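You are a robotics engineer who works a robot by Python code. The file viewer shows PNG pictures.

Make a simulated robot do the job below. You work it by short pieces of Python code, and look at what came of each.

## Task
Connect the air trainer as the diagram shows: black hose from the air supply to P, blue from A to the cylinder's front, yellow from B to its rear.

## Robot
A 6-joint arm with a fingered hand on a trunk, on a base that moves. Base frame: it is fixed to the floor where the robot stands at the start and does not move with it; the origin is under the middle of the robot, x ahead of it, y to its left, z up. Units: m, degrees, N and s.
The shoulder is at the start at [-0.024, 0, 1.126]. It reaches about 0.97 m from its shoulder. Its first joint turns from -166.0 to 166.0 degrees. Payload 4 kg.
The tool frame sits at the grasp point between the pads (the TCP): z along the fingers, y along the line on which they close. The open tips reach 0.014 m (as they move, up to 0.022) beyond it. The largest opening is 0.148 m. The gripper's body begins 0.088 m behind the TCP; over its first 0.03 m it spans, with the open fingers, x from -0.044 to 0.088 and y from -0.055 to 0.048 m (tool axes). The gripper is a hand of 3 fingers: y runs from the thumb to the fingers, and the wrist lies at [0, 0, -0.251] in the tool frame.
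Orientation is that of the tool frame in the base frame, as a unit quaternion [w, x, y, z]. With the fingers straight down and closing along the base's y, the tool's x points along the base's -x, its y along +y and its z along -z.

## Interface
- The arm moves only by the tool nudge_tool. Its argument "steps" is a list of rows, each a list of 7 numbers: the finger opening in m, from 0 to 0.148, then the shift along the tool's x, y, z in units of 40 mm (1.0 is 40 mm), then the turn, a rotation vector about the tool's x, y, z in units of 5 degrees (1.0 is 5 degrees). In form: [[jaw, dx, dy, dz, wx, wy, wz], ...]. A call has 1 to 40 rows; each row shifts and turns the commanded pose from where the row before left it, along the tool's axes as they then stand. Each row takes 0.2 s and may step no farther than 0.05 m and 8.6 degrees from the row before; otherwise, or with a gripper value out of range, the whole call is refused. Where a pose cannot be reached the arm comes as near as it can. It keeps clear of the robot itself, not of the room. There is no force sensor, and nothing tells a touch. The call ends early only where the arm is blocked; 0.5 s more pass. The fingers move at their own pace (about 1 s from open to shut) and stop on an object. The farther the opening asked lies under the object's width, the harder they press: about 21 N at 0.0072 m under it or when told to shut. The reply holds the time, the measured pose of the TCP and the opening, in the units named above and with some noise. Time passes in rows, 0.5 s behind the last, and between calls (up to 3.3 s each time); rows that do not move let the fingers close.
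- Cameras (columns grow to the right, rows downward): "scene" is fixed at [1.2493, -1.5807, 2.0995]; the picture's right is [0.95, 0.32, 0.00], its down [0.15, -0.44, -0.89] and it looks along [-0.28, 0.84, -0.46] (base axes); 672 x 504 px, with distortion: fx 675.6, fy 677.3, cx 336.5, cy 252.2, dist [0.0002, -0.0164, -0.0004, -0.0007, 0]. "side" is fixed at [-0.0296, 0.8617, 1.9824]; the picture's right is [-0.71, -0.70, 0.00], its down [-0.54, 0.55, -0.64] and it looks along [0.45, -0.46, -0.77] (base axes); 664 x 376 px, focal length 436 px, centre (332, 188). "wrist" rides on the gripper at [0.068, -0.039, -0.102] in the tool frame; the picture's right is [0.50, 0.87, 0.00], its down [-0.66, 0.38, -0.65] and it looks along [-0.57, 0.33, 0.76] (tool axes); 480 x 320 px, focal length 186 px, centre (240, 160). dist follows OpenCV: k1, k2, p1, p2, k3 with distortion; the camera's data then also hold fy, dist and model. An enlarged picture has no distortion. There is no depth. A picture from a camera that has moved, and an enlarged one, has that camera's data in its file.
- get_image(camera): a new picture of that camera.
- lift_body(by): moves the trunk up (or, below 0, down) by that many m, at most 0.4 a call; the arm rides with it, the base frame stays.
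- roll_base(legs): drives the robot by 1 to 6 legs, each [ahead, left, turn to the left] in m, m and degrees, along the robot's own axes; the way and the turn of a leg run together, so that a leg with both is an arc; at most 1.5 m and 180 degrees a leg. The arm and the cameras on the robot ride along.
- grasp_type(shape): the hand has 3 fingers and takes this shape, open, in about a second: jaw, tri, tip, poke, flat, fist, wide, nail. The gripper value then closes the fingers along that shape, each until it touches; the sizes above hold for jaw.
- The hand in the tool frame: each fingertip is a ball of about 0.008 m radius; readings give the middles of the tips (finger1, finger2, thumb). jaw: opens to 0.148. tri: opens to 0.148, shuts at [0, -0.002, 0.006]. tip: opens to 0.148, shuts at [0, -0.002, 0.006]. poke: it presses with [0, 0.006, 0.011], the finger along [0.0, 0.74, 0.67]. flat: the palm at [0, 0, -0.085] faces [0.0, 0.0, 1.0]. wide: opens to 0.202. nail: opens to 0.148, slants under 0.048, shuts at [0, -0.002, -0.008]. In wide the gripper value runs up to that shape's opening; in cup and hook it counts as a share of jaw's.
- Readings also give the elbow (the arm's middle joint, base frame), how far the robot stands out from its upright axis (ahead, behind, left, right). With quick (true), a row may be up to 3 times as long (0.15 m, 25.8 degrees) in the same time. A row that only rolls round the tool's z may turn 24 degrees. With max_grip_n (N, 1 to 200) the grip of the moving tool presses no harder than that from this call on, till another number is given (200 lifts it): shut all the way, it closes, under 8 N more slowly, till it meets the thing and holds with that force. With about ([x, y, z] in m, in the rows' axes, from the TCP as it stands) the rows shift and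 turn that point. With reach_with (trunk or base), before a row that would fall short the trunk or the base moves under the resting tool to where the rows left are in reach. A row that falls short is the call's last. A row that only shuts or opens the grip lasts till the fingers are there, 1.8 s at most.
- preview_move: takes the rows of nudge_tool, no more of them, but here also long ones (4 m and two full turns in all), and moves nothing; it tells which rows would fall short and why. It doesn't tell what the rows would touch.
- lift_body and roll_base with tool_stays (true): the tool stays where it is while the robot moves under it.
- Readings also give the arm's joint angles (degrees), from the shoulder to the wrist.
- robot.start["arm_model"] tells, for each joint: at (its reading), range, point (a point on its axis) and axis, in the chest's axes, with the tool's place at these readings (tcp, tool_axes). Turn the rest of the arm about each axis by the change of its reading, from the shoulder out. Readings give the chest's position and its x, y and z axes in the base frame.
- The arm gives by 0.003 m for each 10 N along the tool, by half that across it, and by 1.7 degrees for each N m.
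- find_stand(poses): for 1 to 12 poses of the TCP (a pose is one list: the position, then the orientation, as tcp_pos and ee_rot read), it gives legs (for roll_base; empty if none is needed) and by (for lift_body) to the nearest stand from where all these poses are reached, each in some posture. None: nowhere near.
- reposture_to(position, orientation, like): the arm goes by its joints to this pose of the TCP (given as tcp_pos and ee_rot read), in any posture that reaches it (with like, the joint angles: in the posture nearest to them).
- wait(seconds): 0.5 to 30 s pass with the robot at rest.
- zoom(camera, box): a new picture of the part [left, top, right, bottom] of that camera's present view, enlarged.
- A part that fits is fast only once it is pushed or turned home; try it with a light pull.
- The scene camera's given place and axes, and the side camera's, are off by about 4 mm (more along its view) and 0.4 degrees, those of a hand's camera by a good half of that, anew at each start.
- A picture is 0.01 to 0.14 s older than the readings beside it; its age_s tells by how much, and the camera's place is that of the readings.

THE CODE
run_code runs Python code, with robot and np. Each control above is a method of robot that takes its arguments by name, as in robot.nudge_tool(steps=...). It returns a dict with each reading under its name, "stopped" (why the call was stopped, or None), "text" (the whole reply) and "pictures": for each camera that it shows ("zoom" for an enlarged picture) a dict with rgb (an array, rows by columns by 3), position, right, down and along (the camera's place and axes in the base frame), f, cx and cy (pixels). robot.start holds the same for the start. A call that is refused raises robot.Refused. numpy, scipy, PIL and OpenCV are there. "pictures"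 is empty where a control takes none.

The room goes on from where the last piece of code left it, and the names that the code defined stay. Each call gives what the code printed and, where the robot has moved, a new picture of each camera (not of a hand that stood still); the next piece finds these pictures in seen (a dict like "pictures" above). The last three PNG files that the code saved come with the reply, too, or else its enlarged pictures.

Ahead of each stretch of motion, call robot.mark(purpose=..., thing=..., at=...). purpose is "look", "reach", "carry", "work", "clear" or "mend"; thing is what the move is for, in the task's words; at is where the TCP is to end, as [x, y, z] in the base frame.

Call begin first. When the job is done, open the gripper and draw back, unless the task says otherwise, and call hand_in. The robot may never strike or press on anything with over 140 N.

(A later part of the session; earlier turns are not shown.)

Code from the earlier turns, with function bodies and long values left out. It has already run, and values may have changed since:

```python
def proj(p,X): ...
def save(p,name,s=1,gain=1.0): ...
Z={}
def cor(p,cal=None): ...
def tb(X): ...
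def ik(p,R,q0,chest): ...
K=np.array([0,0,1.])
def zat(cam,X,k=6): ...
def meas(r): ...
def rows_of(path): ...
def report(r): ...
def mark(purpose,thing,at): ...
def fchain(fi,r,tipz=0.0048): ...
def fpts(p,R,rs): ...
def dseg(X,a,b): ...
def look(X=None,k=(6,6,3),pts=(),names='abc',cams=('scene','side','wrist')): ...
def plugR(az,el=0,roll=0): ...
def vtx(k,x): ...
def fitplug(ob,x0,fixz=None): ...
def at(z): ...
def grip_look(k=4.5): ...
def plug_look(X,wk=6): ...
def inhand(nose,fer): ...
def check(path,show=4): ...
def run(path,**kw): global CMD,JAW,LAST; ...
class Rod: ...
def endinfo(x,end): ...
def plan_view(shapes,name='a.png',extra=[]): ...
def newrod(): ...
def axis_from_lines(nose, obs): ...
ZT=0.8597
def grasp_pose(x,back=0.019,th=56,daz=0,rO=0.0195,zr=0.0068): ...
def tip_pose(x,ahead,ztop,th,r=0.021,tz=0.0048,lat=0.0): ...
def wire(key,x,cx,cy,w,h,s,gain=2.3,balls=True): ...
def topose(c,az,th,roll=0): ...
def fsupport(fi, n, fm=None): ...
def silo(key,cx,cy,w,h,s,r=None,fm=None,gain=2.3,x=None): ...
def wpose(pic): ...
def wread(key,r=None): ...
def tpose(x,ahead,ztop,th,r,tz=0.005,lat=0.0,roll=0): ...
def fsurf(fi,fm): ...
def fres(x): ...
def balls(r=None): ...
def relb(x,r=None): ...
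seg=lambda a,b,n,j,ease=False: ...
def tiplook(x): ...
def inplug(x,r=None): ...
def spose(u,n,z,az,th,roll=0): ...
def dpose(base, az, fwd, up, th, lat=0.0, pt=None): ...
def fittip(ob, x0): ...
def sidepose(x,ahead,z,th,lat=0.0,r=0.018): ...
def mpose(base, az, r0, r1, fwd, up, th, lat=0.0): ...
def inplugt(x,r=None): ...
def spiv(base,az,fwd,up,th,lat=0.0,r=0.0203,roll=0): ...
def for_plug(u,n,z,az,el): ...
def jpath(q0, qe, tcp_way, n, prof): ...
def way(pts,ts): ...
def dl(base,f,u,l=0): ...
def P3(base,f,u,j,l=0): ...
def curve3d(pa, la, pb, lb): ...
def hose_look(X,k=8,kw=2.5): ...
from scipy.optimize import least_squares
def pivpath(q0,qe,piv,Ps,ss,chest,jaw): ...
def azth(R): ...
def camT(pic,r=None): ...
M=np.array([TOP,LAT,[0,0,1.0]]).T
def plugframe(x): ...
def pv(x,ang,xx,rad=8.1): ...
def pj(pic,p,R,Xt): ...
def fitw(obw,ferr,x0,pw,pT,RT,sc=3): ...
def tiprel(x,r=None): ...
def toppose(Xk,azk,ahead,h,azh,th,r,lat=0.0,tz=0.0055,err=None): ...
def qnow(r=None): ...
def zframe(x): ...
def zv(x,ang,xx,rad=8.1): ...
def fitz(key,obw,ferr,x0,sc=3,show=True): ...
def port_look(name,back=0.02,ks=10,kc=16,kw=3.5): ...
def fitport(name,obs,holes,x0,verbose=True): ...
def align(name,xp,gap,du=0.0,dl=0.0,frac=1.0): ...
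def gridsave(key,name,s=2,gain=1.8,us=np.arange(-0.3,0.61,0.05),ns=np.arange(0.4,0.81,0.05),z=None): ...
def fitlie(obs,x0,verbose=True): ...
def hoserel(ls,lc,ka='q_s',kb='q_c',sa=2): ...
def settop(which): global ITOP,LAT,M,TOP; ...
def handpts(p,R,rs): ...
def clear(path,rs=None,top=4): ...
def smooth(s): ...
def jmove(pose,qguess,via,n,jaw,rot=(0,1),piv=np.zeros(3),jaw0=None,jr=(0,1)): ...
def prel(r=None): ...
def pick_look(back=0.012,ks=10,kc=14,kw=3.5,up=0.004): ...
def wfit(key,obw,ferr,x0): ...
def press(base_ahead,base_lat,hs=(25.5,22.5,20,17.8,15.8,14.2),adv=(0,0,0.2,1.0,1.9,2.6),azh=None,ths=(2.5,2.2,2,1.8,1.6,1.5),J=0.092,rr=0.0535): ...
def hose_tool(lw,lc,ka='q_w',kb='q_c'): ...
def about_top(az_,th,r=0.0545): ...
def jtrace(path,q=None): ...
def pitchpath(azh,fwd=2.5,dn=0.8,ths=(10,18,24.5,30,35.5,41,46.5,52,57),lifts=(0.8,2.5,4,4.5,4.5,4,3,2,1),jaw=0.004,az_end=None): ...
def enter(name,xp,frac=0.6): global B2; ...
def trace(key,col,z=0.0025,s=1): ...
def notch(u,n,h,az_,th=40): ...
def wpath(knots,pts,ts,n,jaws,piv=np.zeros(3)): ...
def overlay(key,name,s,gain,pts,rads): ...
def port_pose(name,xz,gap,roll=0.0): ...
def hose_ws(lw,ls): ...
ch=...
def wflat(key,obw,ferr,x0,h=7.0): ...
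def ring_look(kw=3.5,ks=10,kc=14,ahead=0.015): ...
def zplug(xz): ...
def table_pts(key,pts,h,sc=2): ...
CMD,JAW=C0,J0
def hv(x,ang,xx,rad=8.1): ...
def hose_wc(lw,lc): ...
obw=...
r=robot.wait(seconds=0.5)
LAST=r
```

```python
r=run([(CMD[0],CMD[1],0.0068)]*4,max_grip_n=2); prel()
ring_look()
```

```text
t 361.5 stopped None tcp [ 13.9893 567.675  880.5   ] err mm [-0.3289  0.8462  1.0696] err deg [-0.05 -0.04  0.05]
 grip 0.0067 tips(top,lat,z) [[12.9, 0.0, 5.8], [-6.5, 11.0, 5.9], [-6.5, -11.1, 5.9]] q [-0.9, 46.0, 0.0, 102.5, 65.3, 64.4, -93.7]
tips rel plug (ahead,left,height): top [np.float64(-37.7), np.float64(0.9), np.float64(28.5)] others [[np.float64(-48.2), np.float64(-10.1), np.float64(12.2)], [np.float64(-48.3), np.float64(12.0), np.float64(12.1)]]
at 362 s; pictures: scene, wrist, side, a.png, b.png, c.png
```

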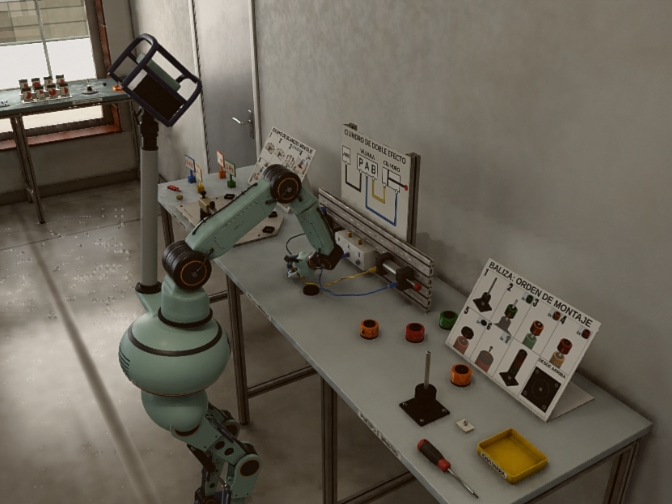

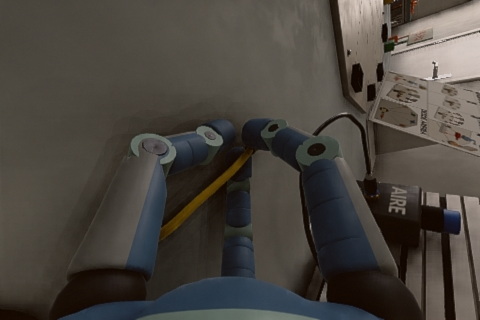

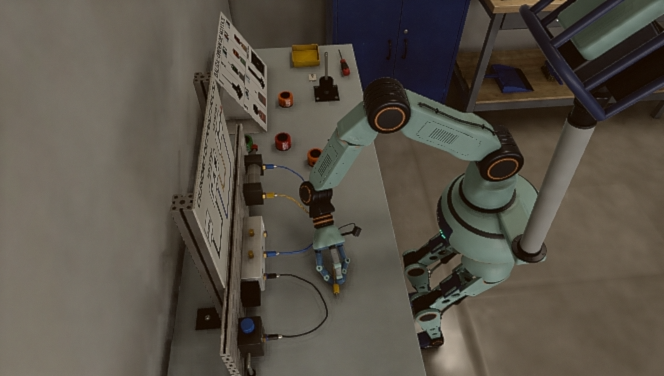

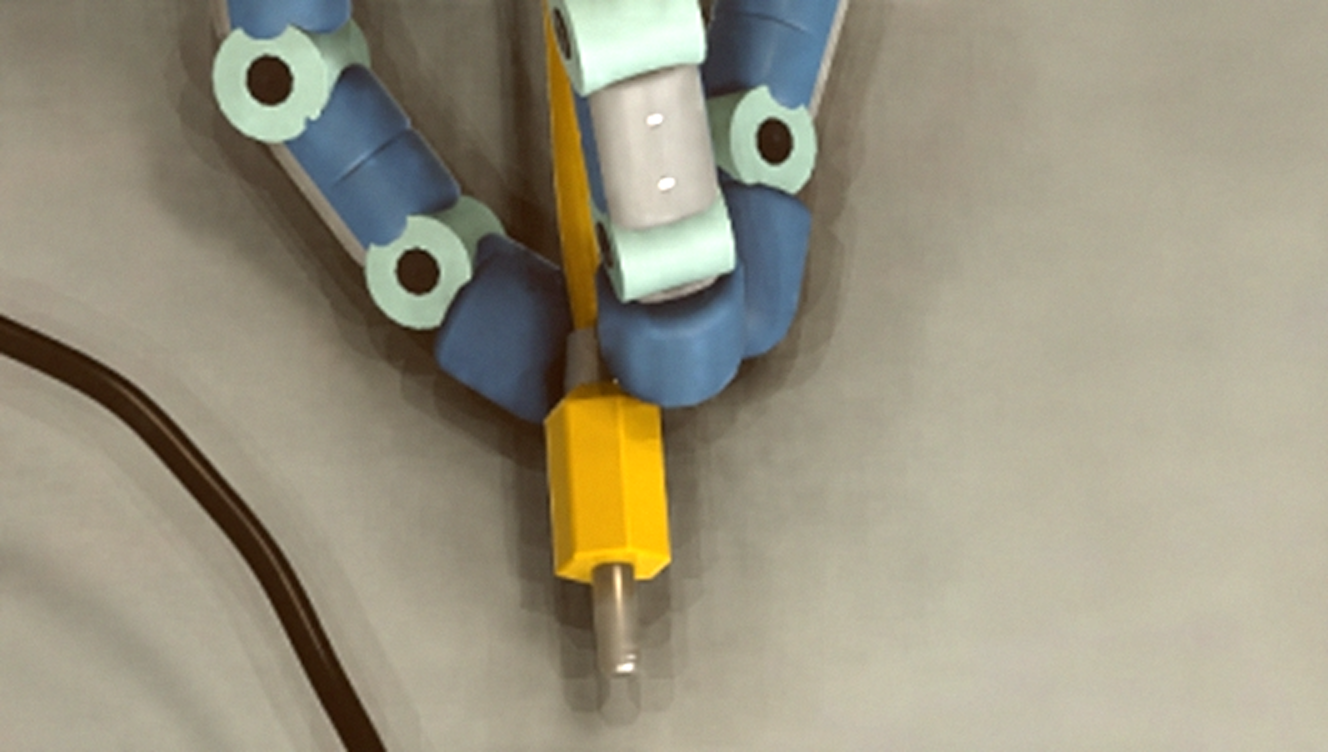

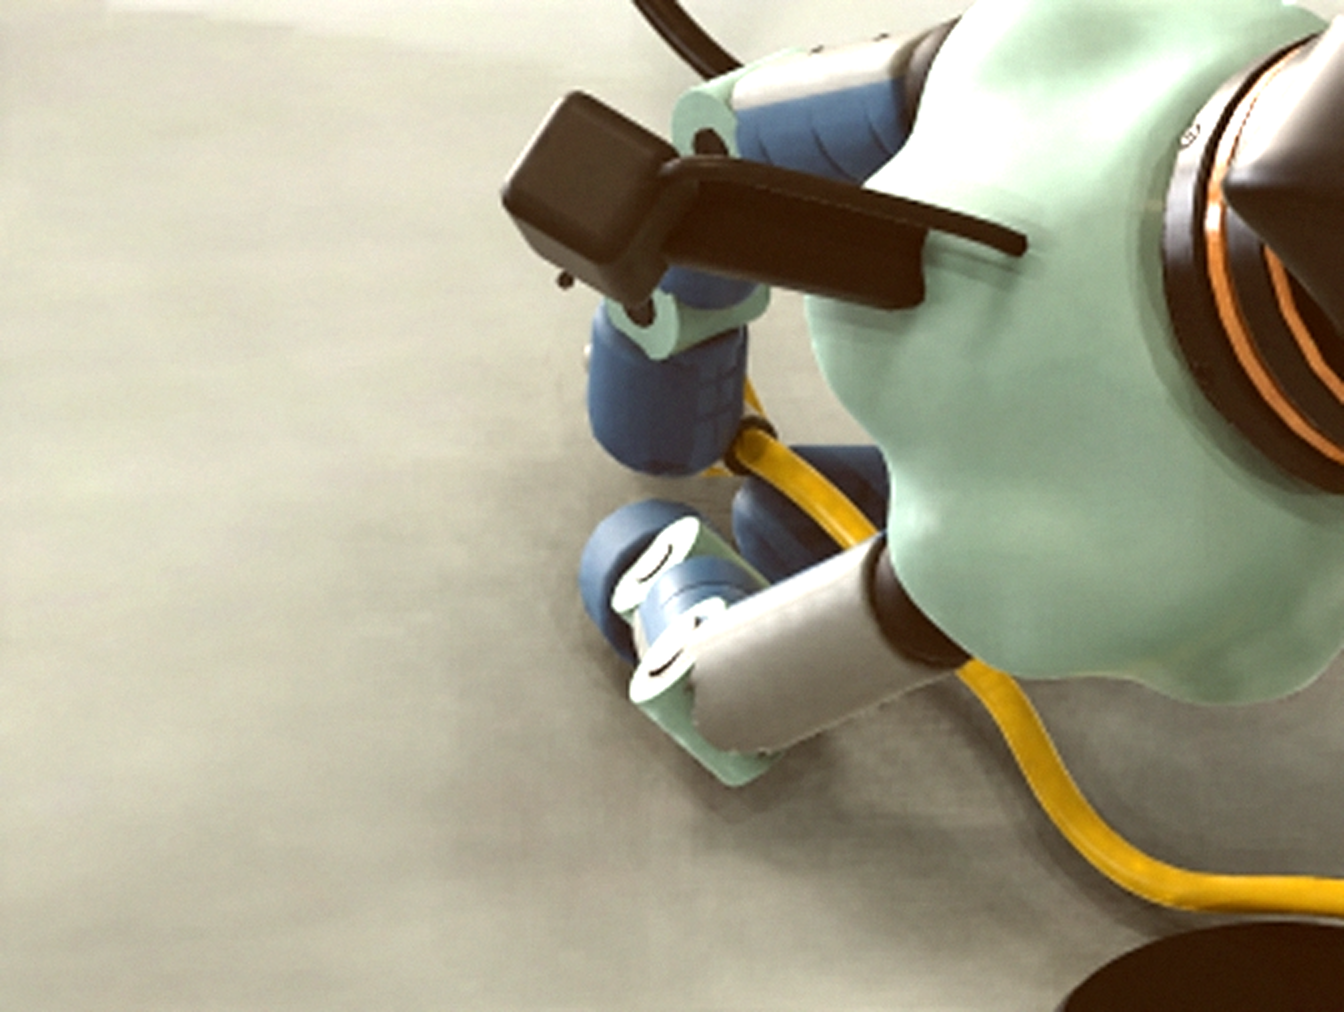

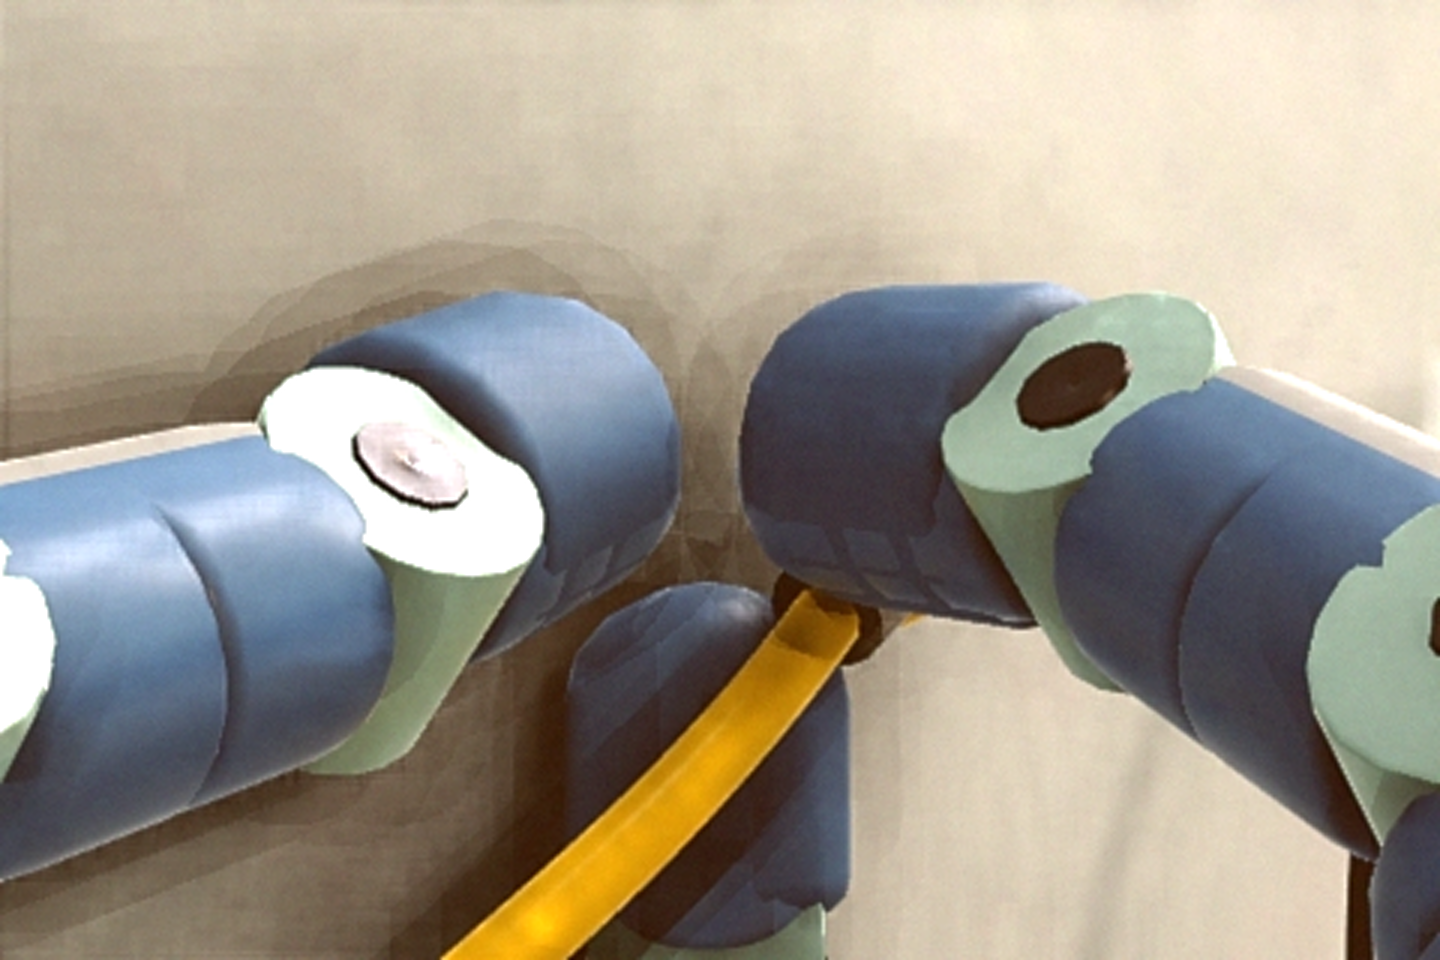

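```python
def tri(obs):
    pm,Rm=meas(LAST); pics={k:cor(Z[k]) for k in obs}; sc={k:(3 if k.endswith('w') else 2) for k in obs}
    f=lambda x:np.concatenate([np.array(proj(pics[k],pm+Rm@(M@(x*1e-3))))*sc[k]-obs[k] for k in obs])
    o=least_squares(f,[0,0,0.]); return np.round(o.x,1),np.round(o.fun,1)
print('ferrule end',tri({'q_w':(828,618),'q_c':(752,447),'q_s':(593,333)}))
print('nose',tri({'q_c':(603,358),'q_s':(622,665)}))
hose_wc([(828,620),(760,695),(690,775),(600,862),(510,945)],[(752,447),(785,470),(820,500),(860,540)])
pm,Rm=meas(LAST); X=pm+Rm@np.array([0,0,0.006])
Z['r_s']=zat('side',X,20); Z['r_c']=zat('scene',X,28); Z['r_w']=zat('wrist',X,6)
save(Z['r_s'],'a.png',2,2.0); save(Z['r_c'],'b.png',2,2.2); save(Z['r_w'],'c.png',3,2.6)
```

```text
ferrule end (array([3.6, 8.8, 6.3]), array([ 0.1,  2.5, -4. , -0. ,  0.6,  0.8]))
nose (array([20.9, 19.6, 48.3]), array([-4.2,  0.8, -4.2, -1.3]))
0.5 [3.3 9.5 7.2] 19.6
0.0 [ 1.4  2.8 -6.8] 25.7
0.01 [ -2.4   0.8 -14.1] 26.5
0.0 [ -5.2  -4.  -24.3] 29.7
0.0 [ -8.1  -7.4 -31.9] 31.4
at 362 s; pictures: a.png, b.png, c.png
```

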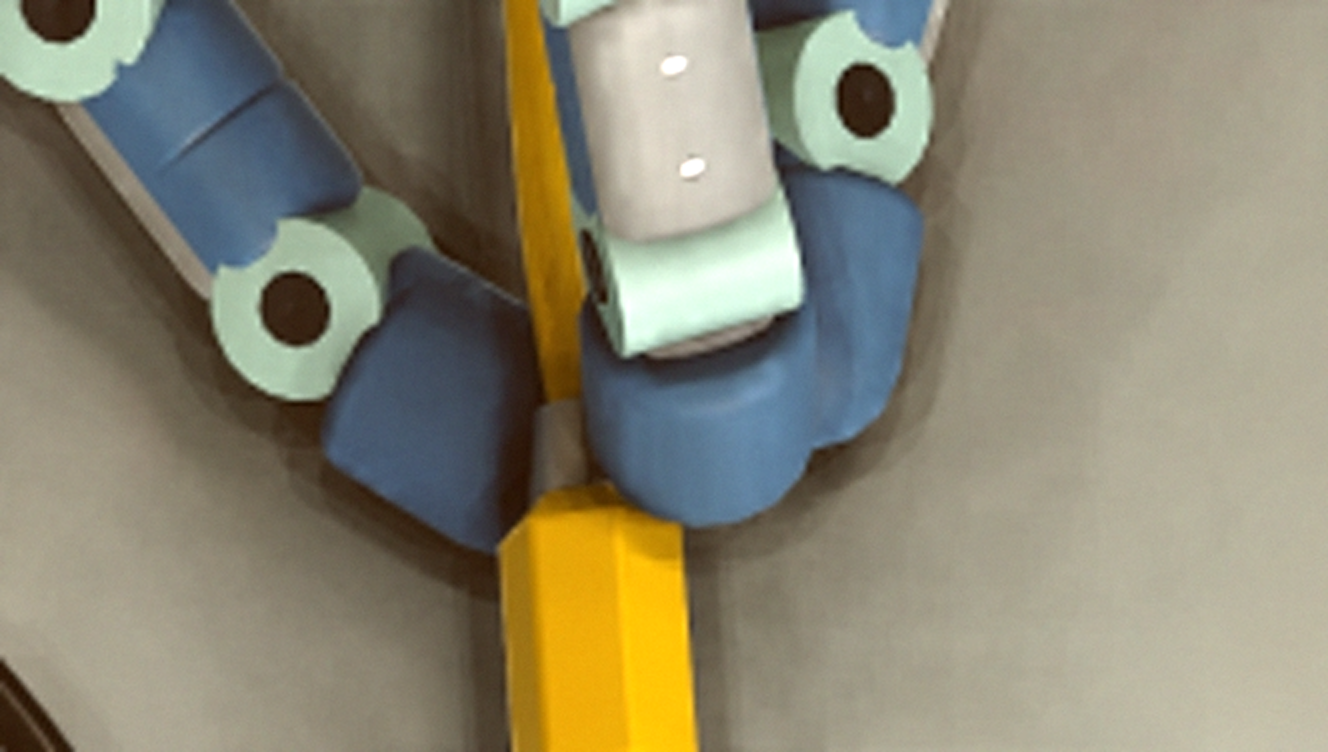

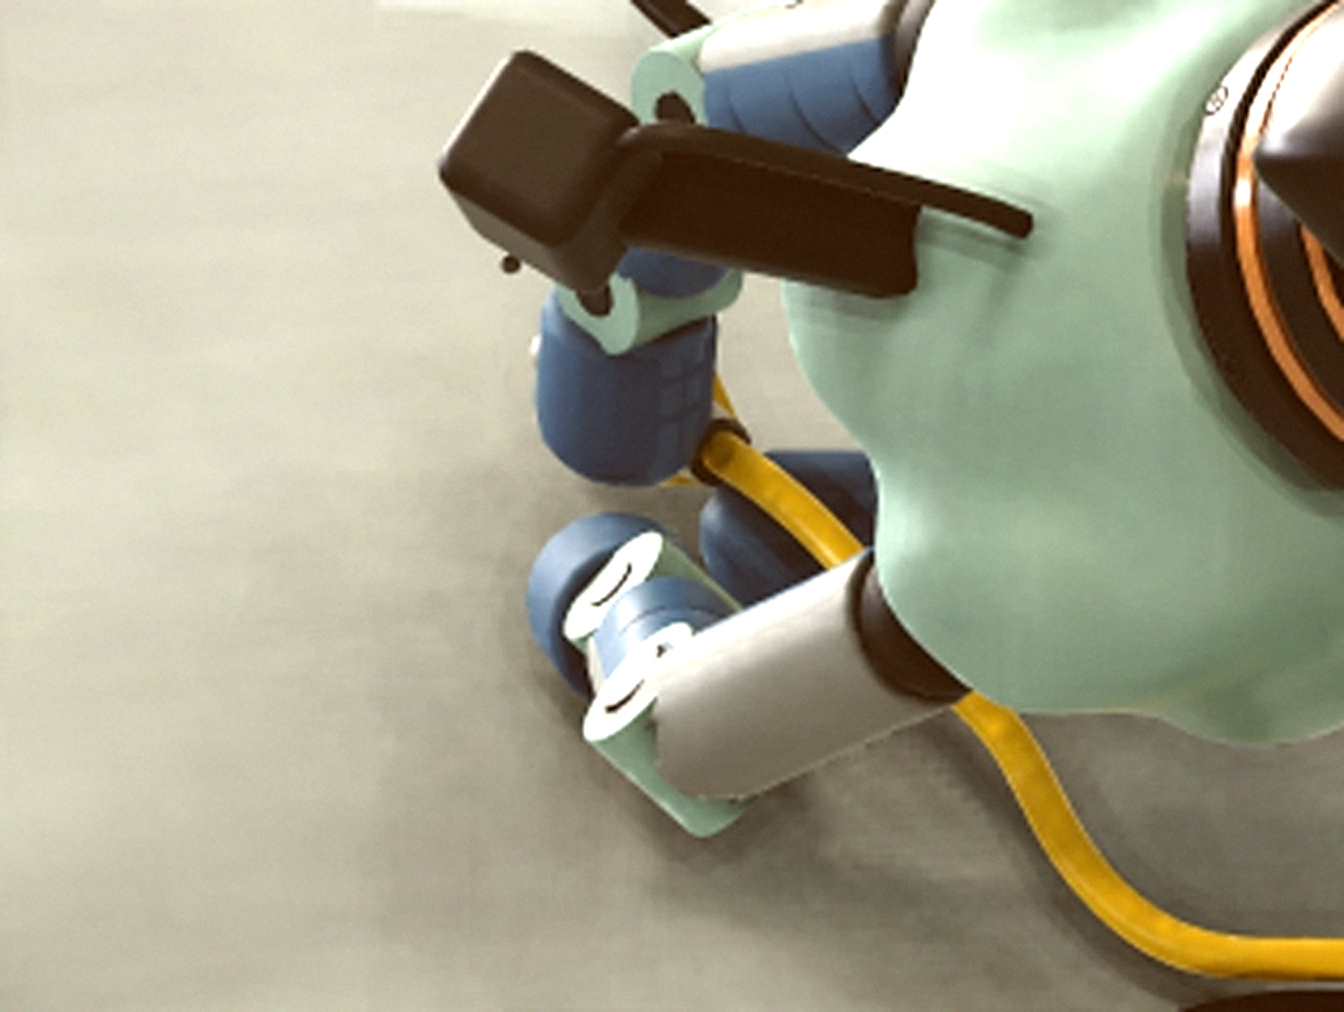

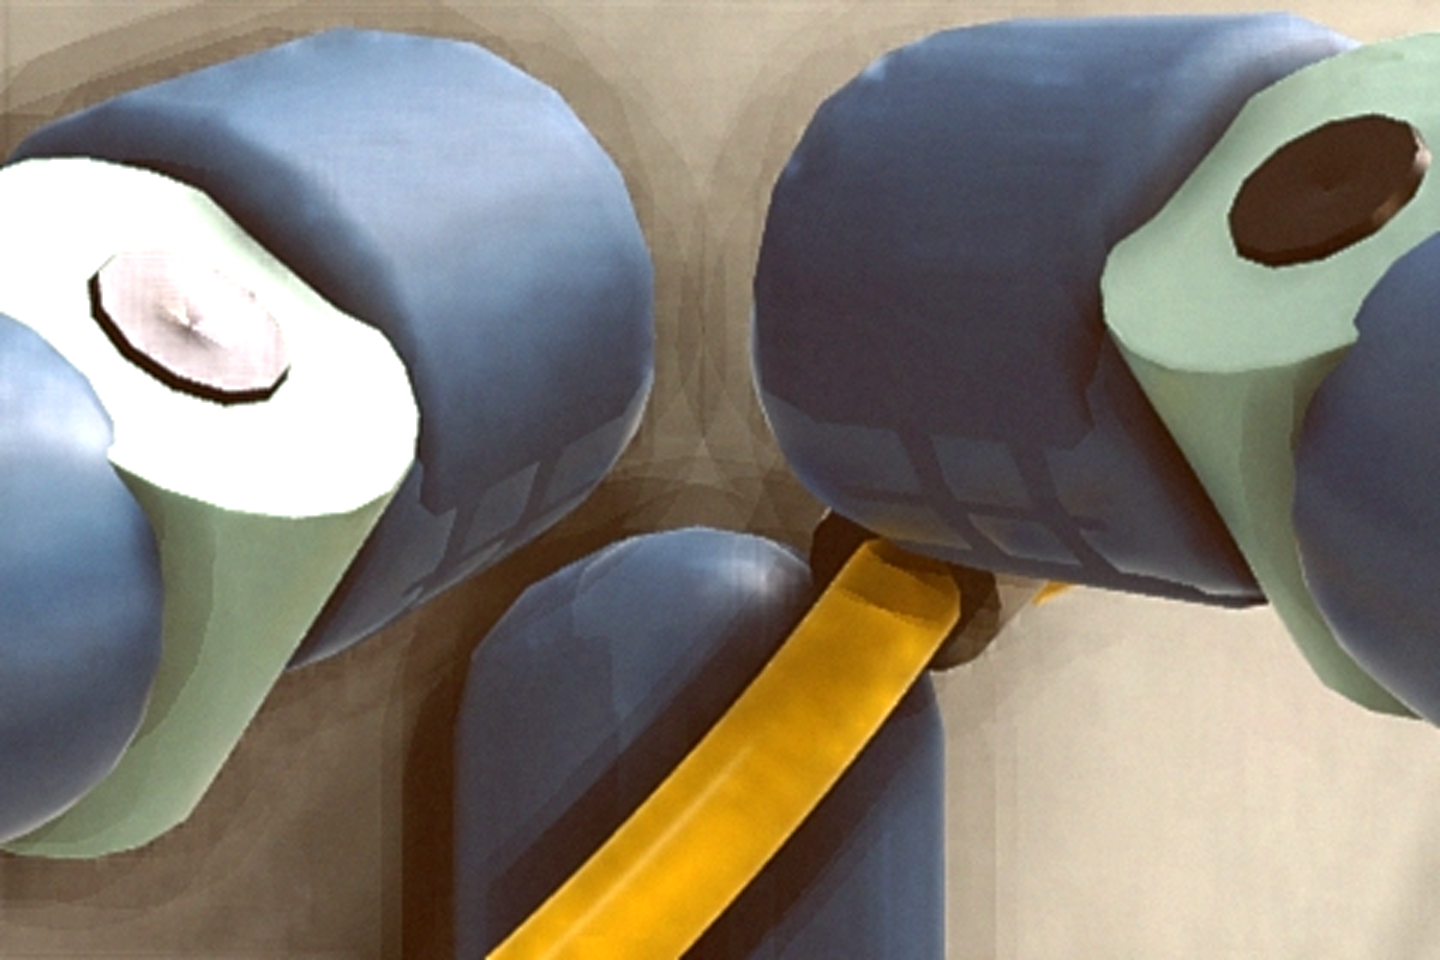

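```python
mark('mend','other plug of the yellow hose',CMD[0])
r=run([(CMD[0],CMD[1],0.0)]*3,max_grip_n=3); prel()
def ring_look2():
    pm,Rm=meas(LAST); X=pm+Rm@np.array([0,0,0.012])
    Z['q_s']=zat('side',X,13); Z['q_c']=zat('scene',X,20); Z['q_w']=zat('wrist',X,4.5)
    save(Z['q_s'],'a.png',2,2.0); save(Z['q_c'],'b.png',2,2.2); save(Z['q_w'],'c.png',3,2.6)
ring_look2()
```

```text
t 362.9 stopped None tcp [ 13.9893 567.675  880.5   ] err mm [-0.3289  0.8462  1.0696] err deg [-0.05 -0.04  0.05]
 grip 0.0 tips(top,lat,z) [[10.3, -0.4, 6.3], [-5.6, 9.8, 5.9], [-2.2, -2.8, 5.9]] q [-0.9, 46.0, 0.0, 102.5, 65.2, 64.4, -93.7]
tips rel plug (ahead,left,height): top [np.float64(-38.8), np.float64(1.3), np.float64(26.0)] others [[np.float64(-47.7), np.float64(-8.9), np.float64(12.8)], [np.float64(-45.9), np.float64(3.7), np.float64(15.8)]]
at 363 s; pictures: scene, wrist, side, a.png, b.png, c.png
```

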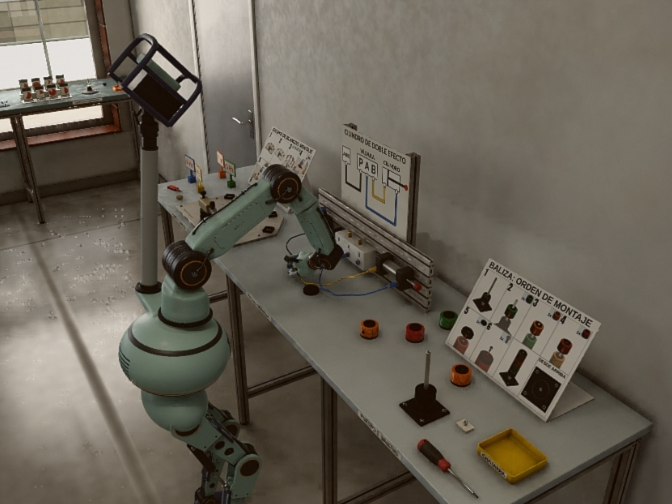

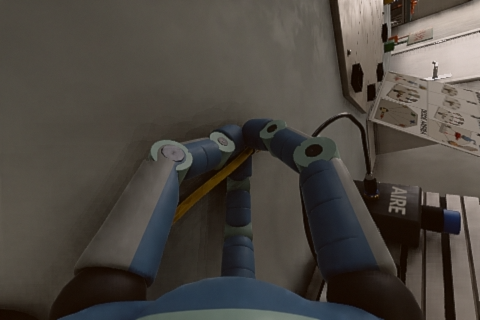

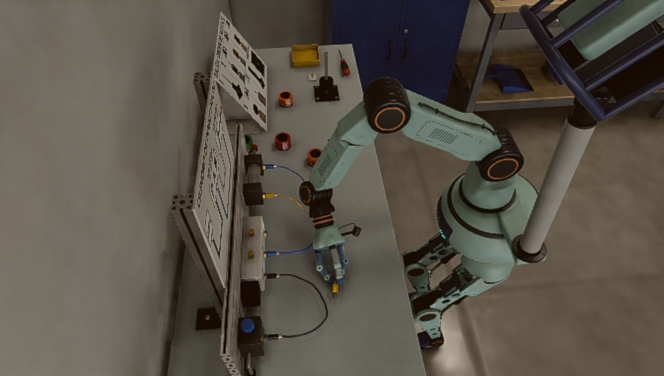

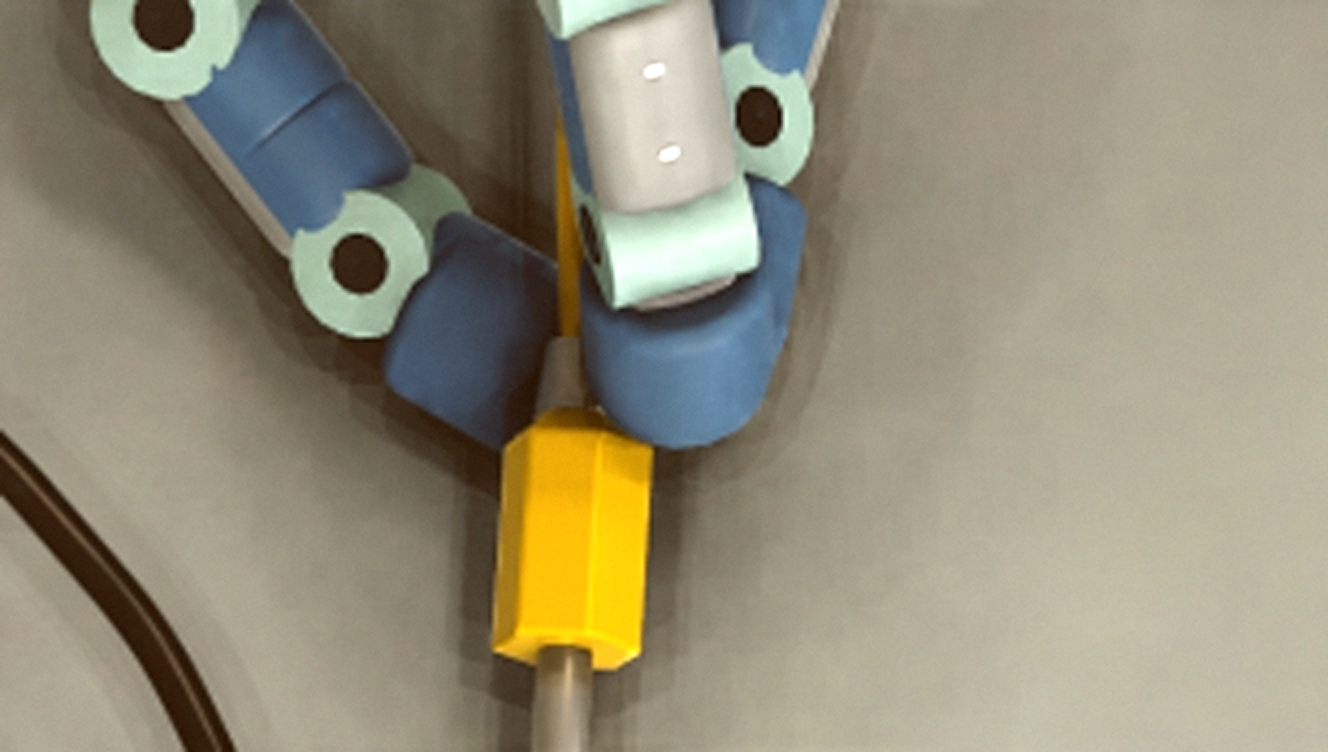

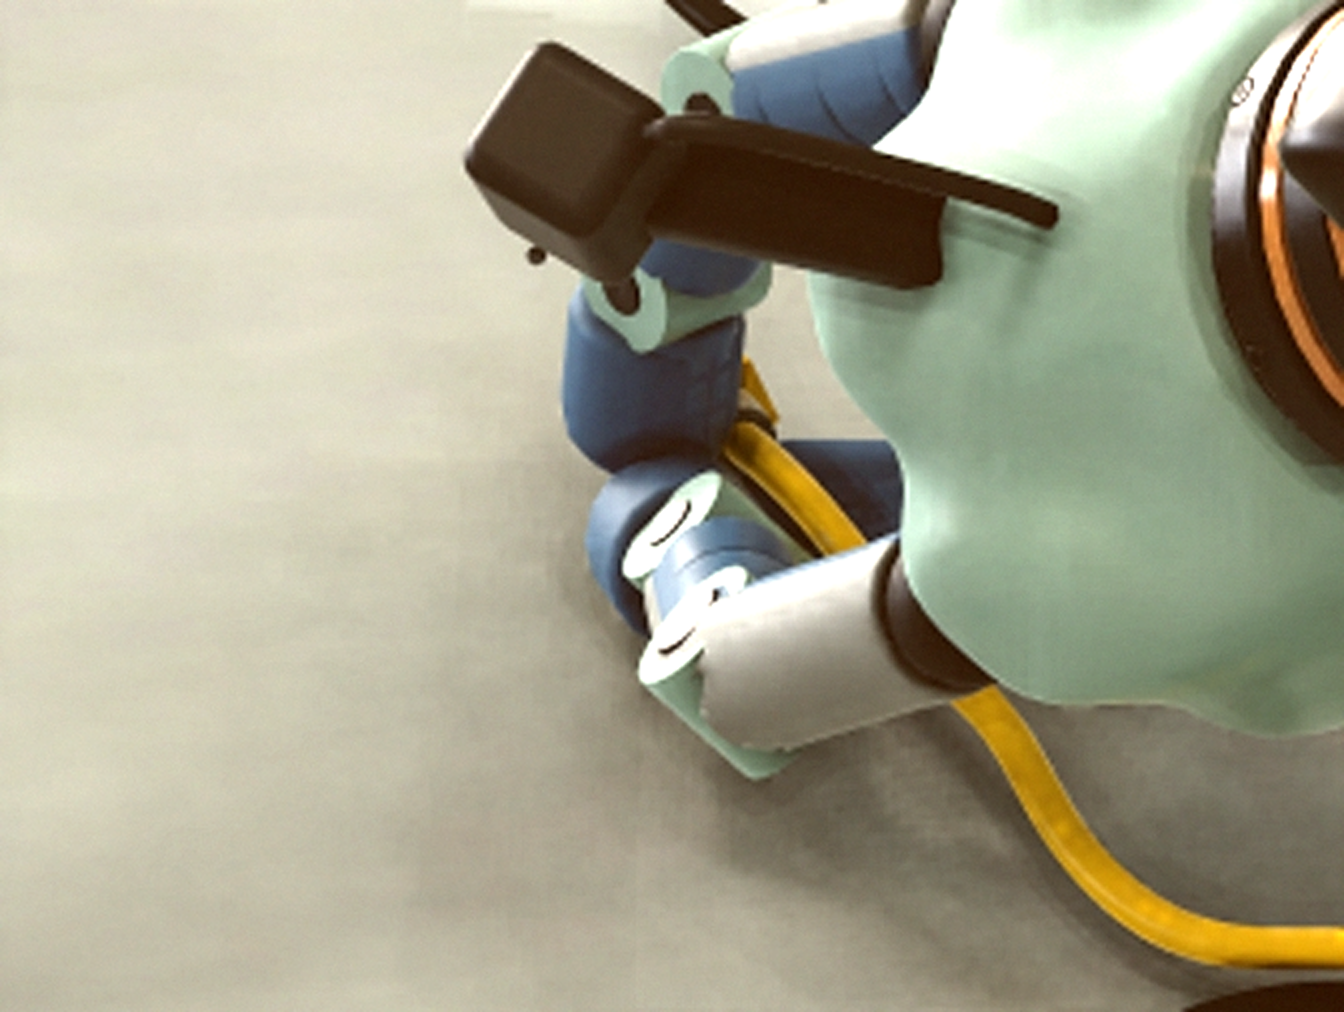

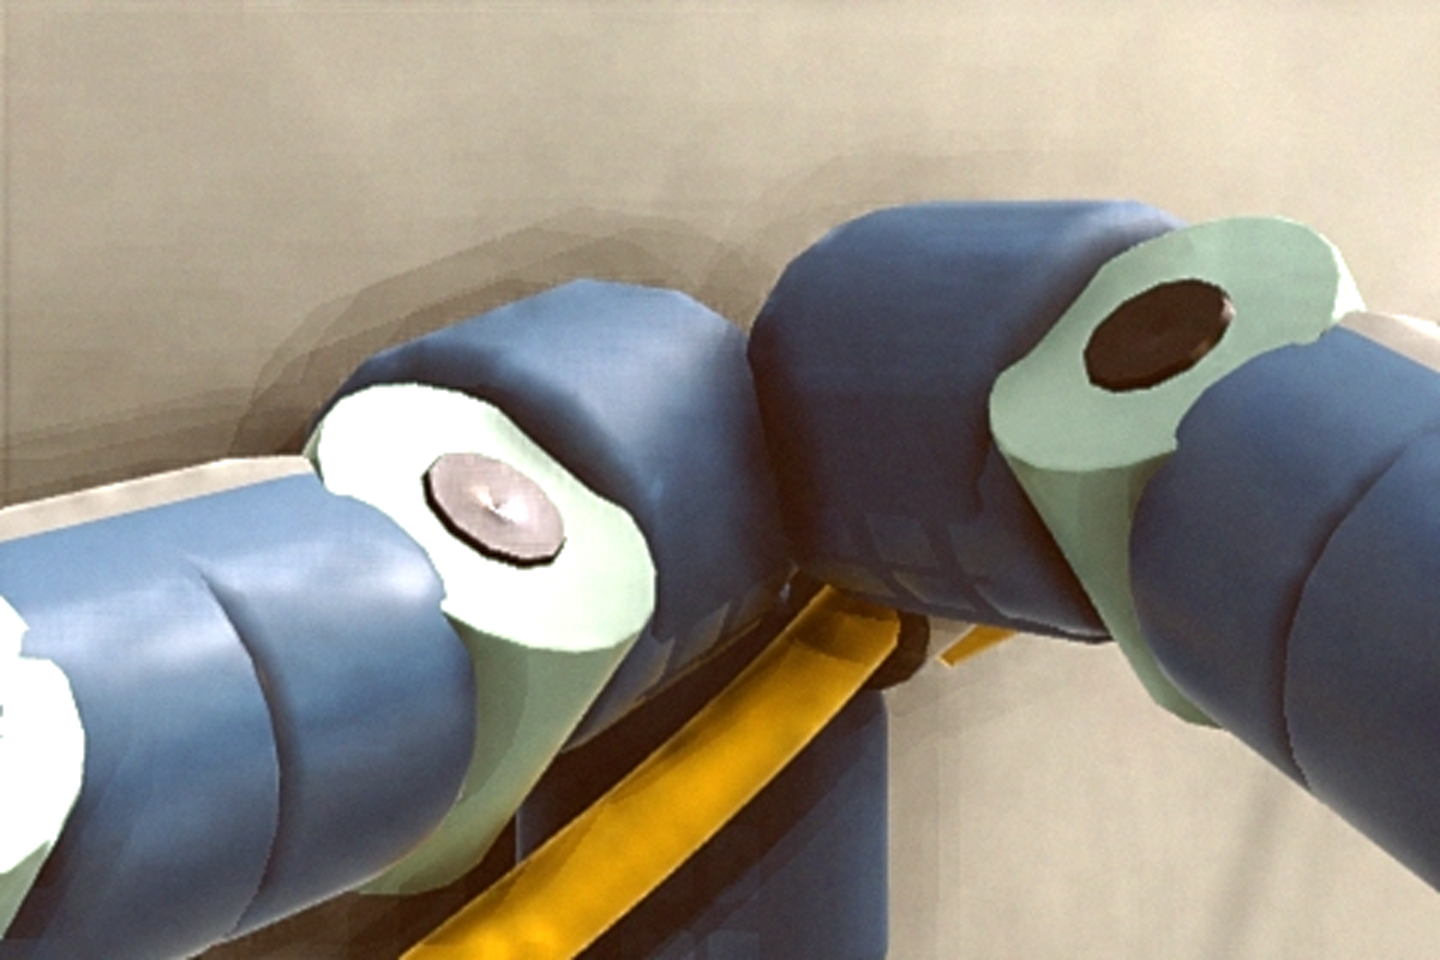

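```python
print('ferrule end',tri({'q_w':(868,622),'q_c':(745,437),'q_s':(580,340)}))
pm,Rm=meas(LAST); X=pm+Rm@(M@np.array([0.01,0.015,0.025]))
Z['r_s']=zat('side',X,11); Z['r_w']=zat('wrist',X,2.2); Z['r_c']=zat('scene',X,9)
save(Z['r_s'],'a.png',2,2.0); save(Z['r_c'],'b.png',2,2.2); save(Z['r_w'],'c.png',3,2.6)
```

```text
ferrule end (array([4.4, 8.4, 5.6]), array([ 0.6,  3.8, -5. ,  0.4,  2.7,  1.6]))
at 363 s; pictures: a.png, b.png, c.png
```

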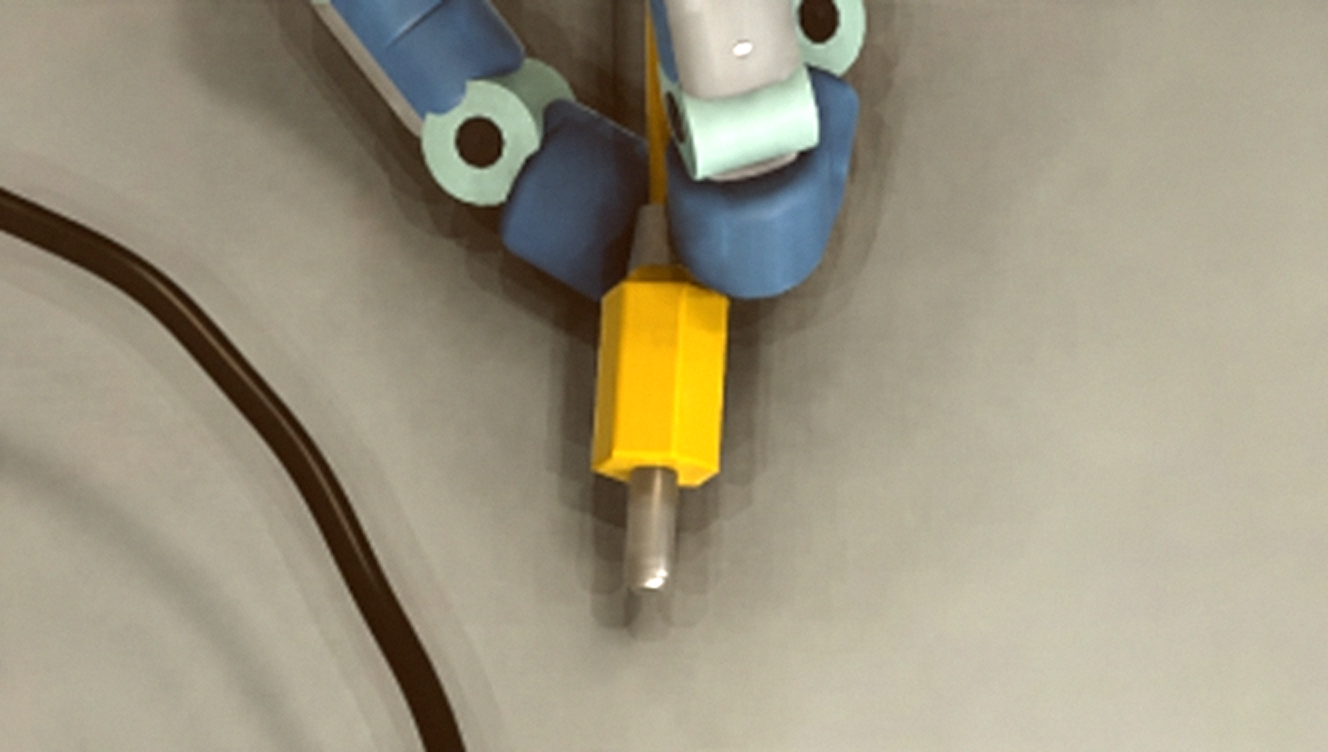

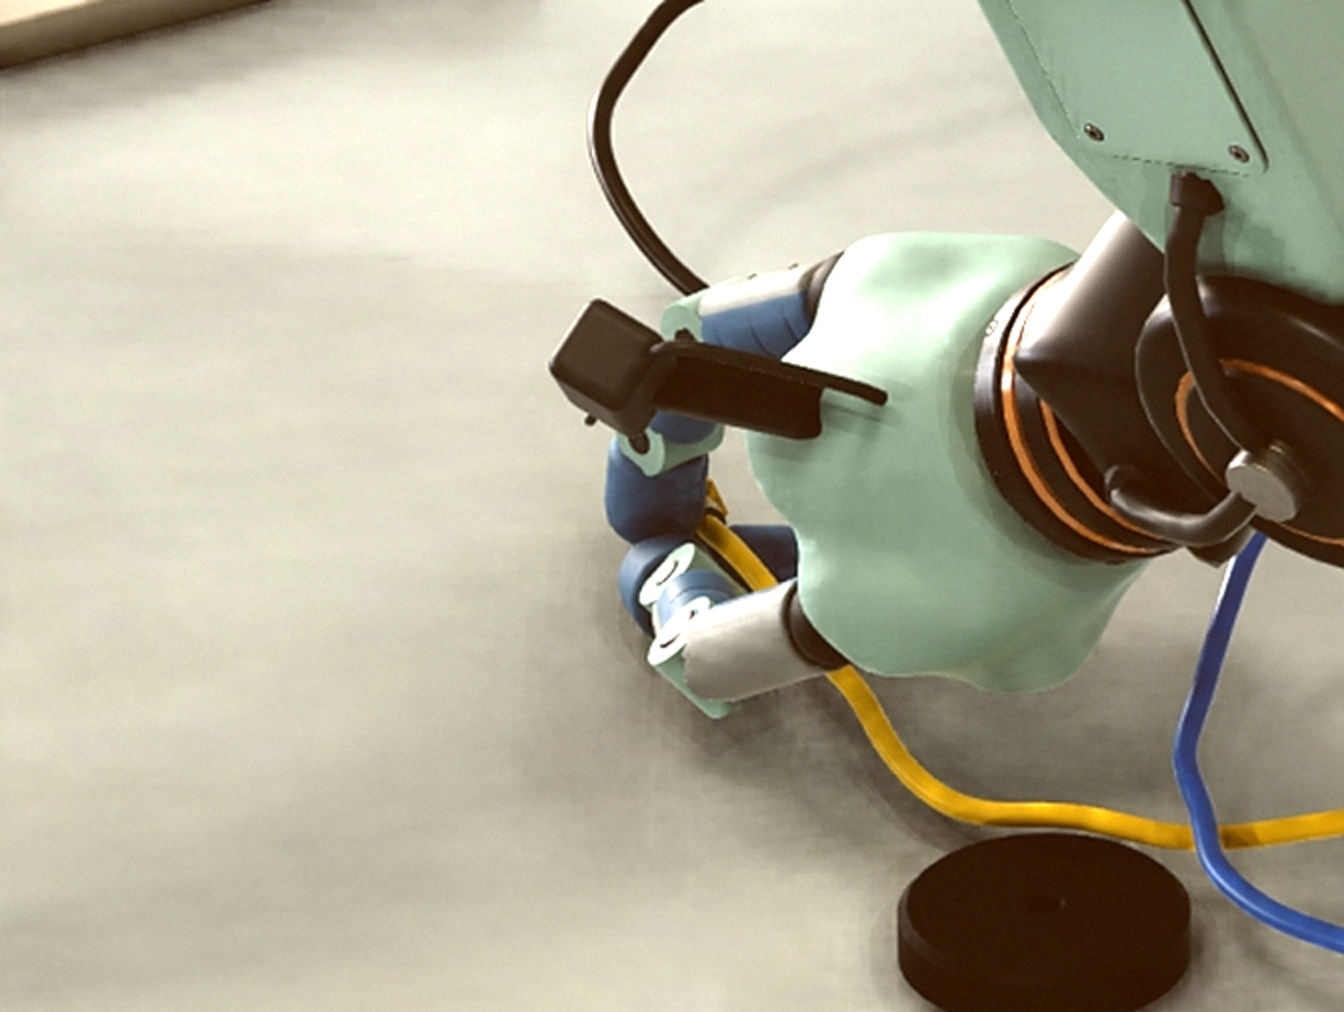

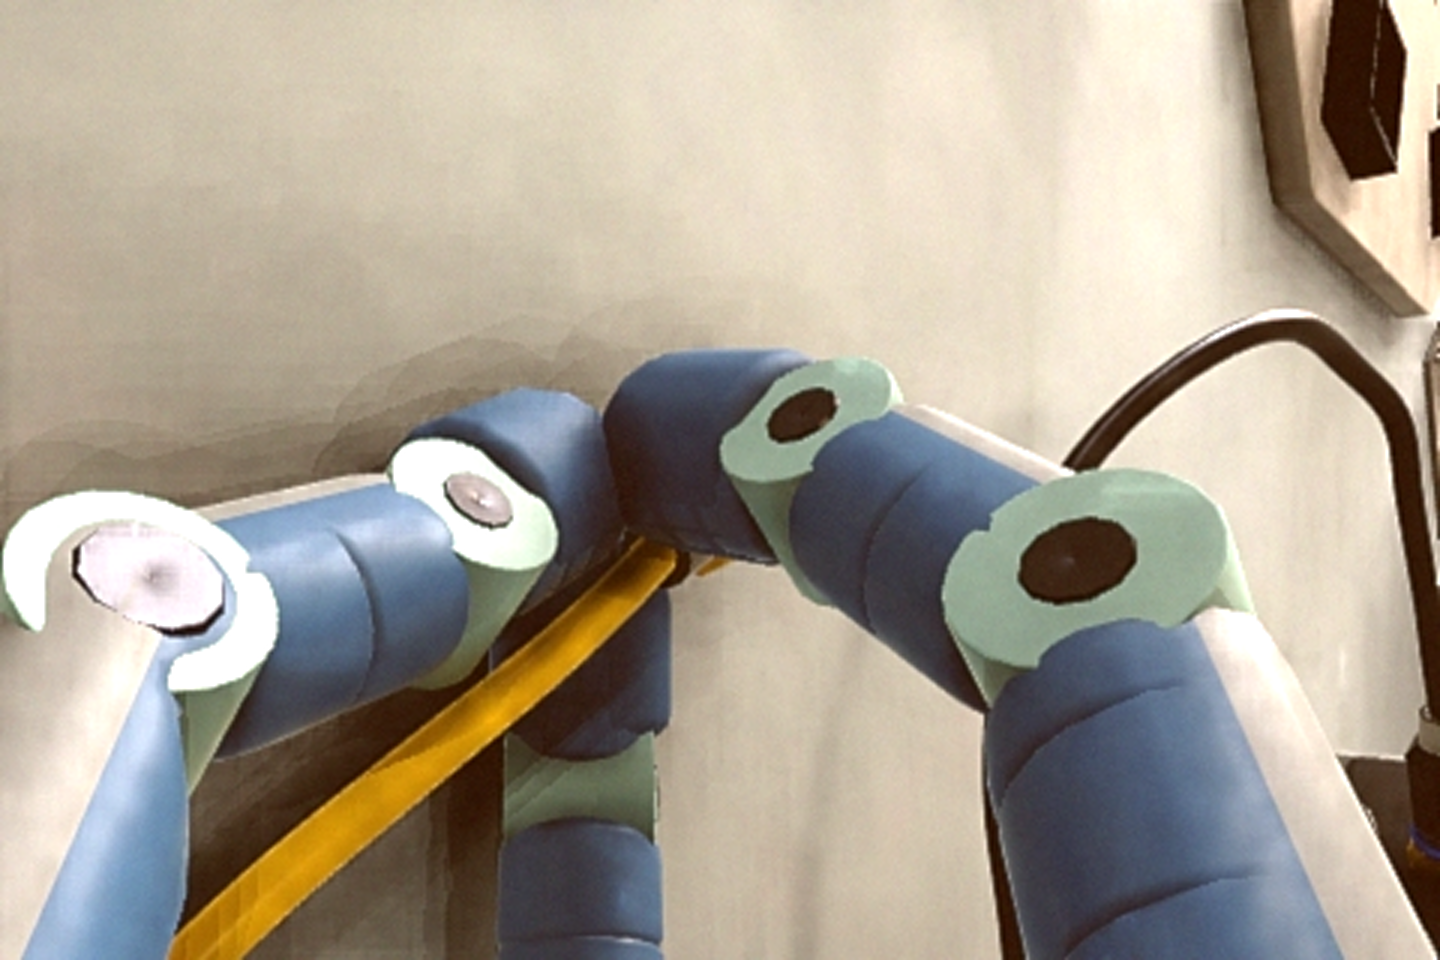

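```python
pm,Rm=meas(LAST); Fe=np.array([4.4,8.4,5.6]); pc=cor(Z['r_s'])
def f(x):
    a=np.array([np.tan(np.radians(x[0])),np.tan(np.radians(x[1])),1]); a/=np.linalg.norm(a)
    return np.concatenate([np.array(proj(pc,pm+Rm@(M@((Fe+a*d)*1e-3))))*2-uv for d,uv in [(48,(652,578)),(33,(654,468))]])
o=least_squares(f,[12,24]); print(o.x,o.fun)
a=np.array([np.tan(np.radians(o.x[0])),np.tan(np.radians(o.x[1])),1]); a/=np.linalg.norm(a)
print('nose height',((pm+Rm@(M@((Fe+a*48)*1e-3)))[2]-ZT)*1e3, 'el',np.degrees(np.arcsin((Rm@M@a)[2])))
xe=np.r_[Fe+33*a,o.x,0]; print(np.round(xe,1))
for roll in (-75,-60,-45,-30,0):
    pe,Re=port_pose('B',xe,0,roll)
    q,e=ik(pe,Re,np.array([-10,43,0,128.6,10,-60,0.]),ch)[:2]
    print(roll,np.round(tb(pe),4),np.round(q,1),round(e,4),np.round(azth(Re)),'up in tool',np.round(M.T@Re.T@K,2)); clear([(pe,Re,0.0)],top=5)
```

```text
[21.4489 21.2889] [-1.377   3.5151  2.0037 -4.939 ]
nose height 12.356464299892345 el -10.894340018695386
[15.7 19.7 34.5 21.4 21.3  0. ]
-75 [0.1563 0.7037 0.9136] [-18.   39.1   0.  124.4  34.8 -57.8 -22.3] 0.0 [133.  29.  60.] up in tool [ 0.24  0.87 -0.43]
clear mm: [('bluA2', 21, 0, 'fing'), ('table', 21, 0, 'fing'), ('bluA3', 30, 0, 'fing'), ('disc', 31, 0, 'fing'), ('bluA', 32, 0, 'fing')]
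-60 [0.1547 0.7037 0.9138] [-14.1  37.    0.  126.3  22.8 -53.6  -3.8] 0.0 [121.  45.  48.] up in tool [ 0.47  0.74 -0.47]
clear mm: [('table', 23, 0, 'fing'), ('bluA2', 32, 0, 'fing'), ('disc', 34, 0, 'fing'), ('bluA', 35, 0, 'fing'), ('cB', 41, 0, 'fing')]
-45 [0.1533 0.7037 0.9145] [ -9.7  36.1   0.  127.6   8.7 -52.5  16.4] 0.0 [114.  54.  35.] up in tool [ 0.66  0.57 -0.48]
clear mm: [('table', 26, 0, 'fing'), ('disc', 37, 0, 'fing'), ('bluA', 40, 0, 'fing'), ('bluA2', 40, 0, 'fing'), ('cB', 41, 0, 'fing')]
-30 [0.1522 0.7037 0.9155] [ -5.3  36.7   0.  128.   -5.4 -54.9  36.3] 0.0 [111.  61.  21.] up in tool [ 0.81  0.36 -0.46]
clear mm: [('table', 31, 0, 'fing'), ('disc', 40, 0, 'fing'), ('bluA3', 41, 0, 'fing'), ('cB', 41, 0, 'fing'), ('bluA2', 44, 0, 'fing')]
0 [0.1507 0.7037 0.9182] [  2.3  41.9   0.  126.4 -26.2 -67.8  69.8] 0.0 [110.  71.  -7.] up in tool [ 0.94 -0.12 -0.32]
clear mm: [('disc', 31, 0, 'body'), ('bluA3', 34, 0, 'fing'), ('table', 35, 0, 'fing'), ('bluA2', 37, 0, 'fing'), ('cB', 41, 0, 'fing')]
at 363 s; pictures: none, as the robot has not moved
```

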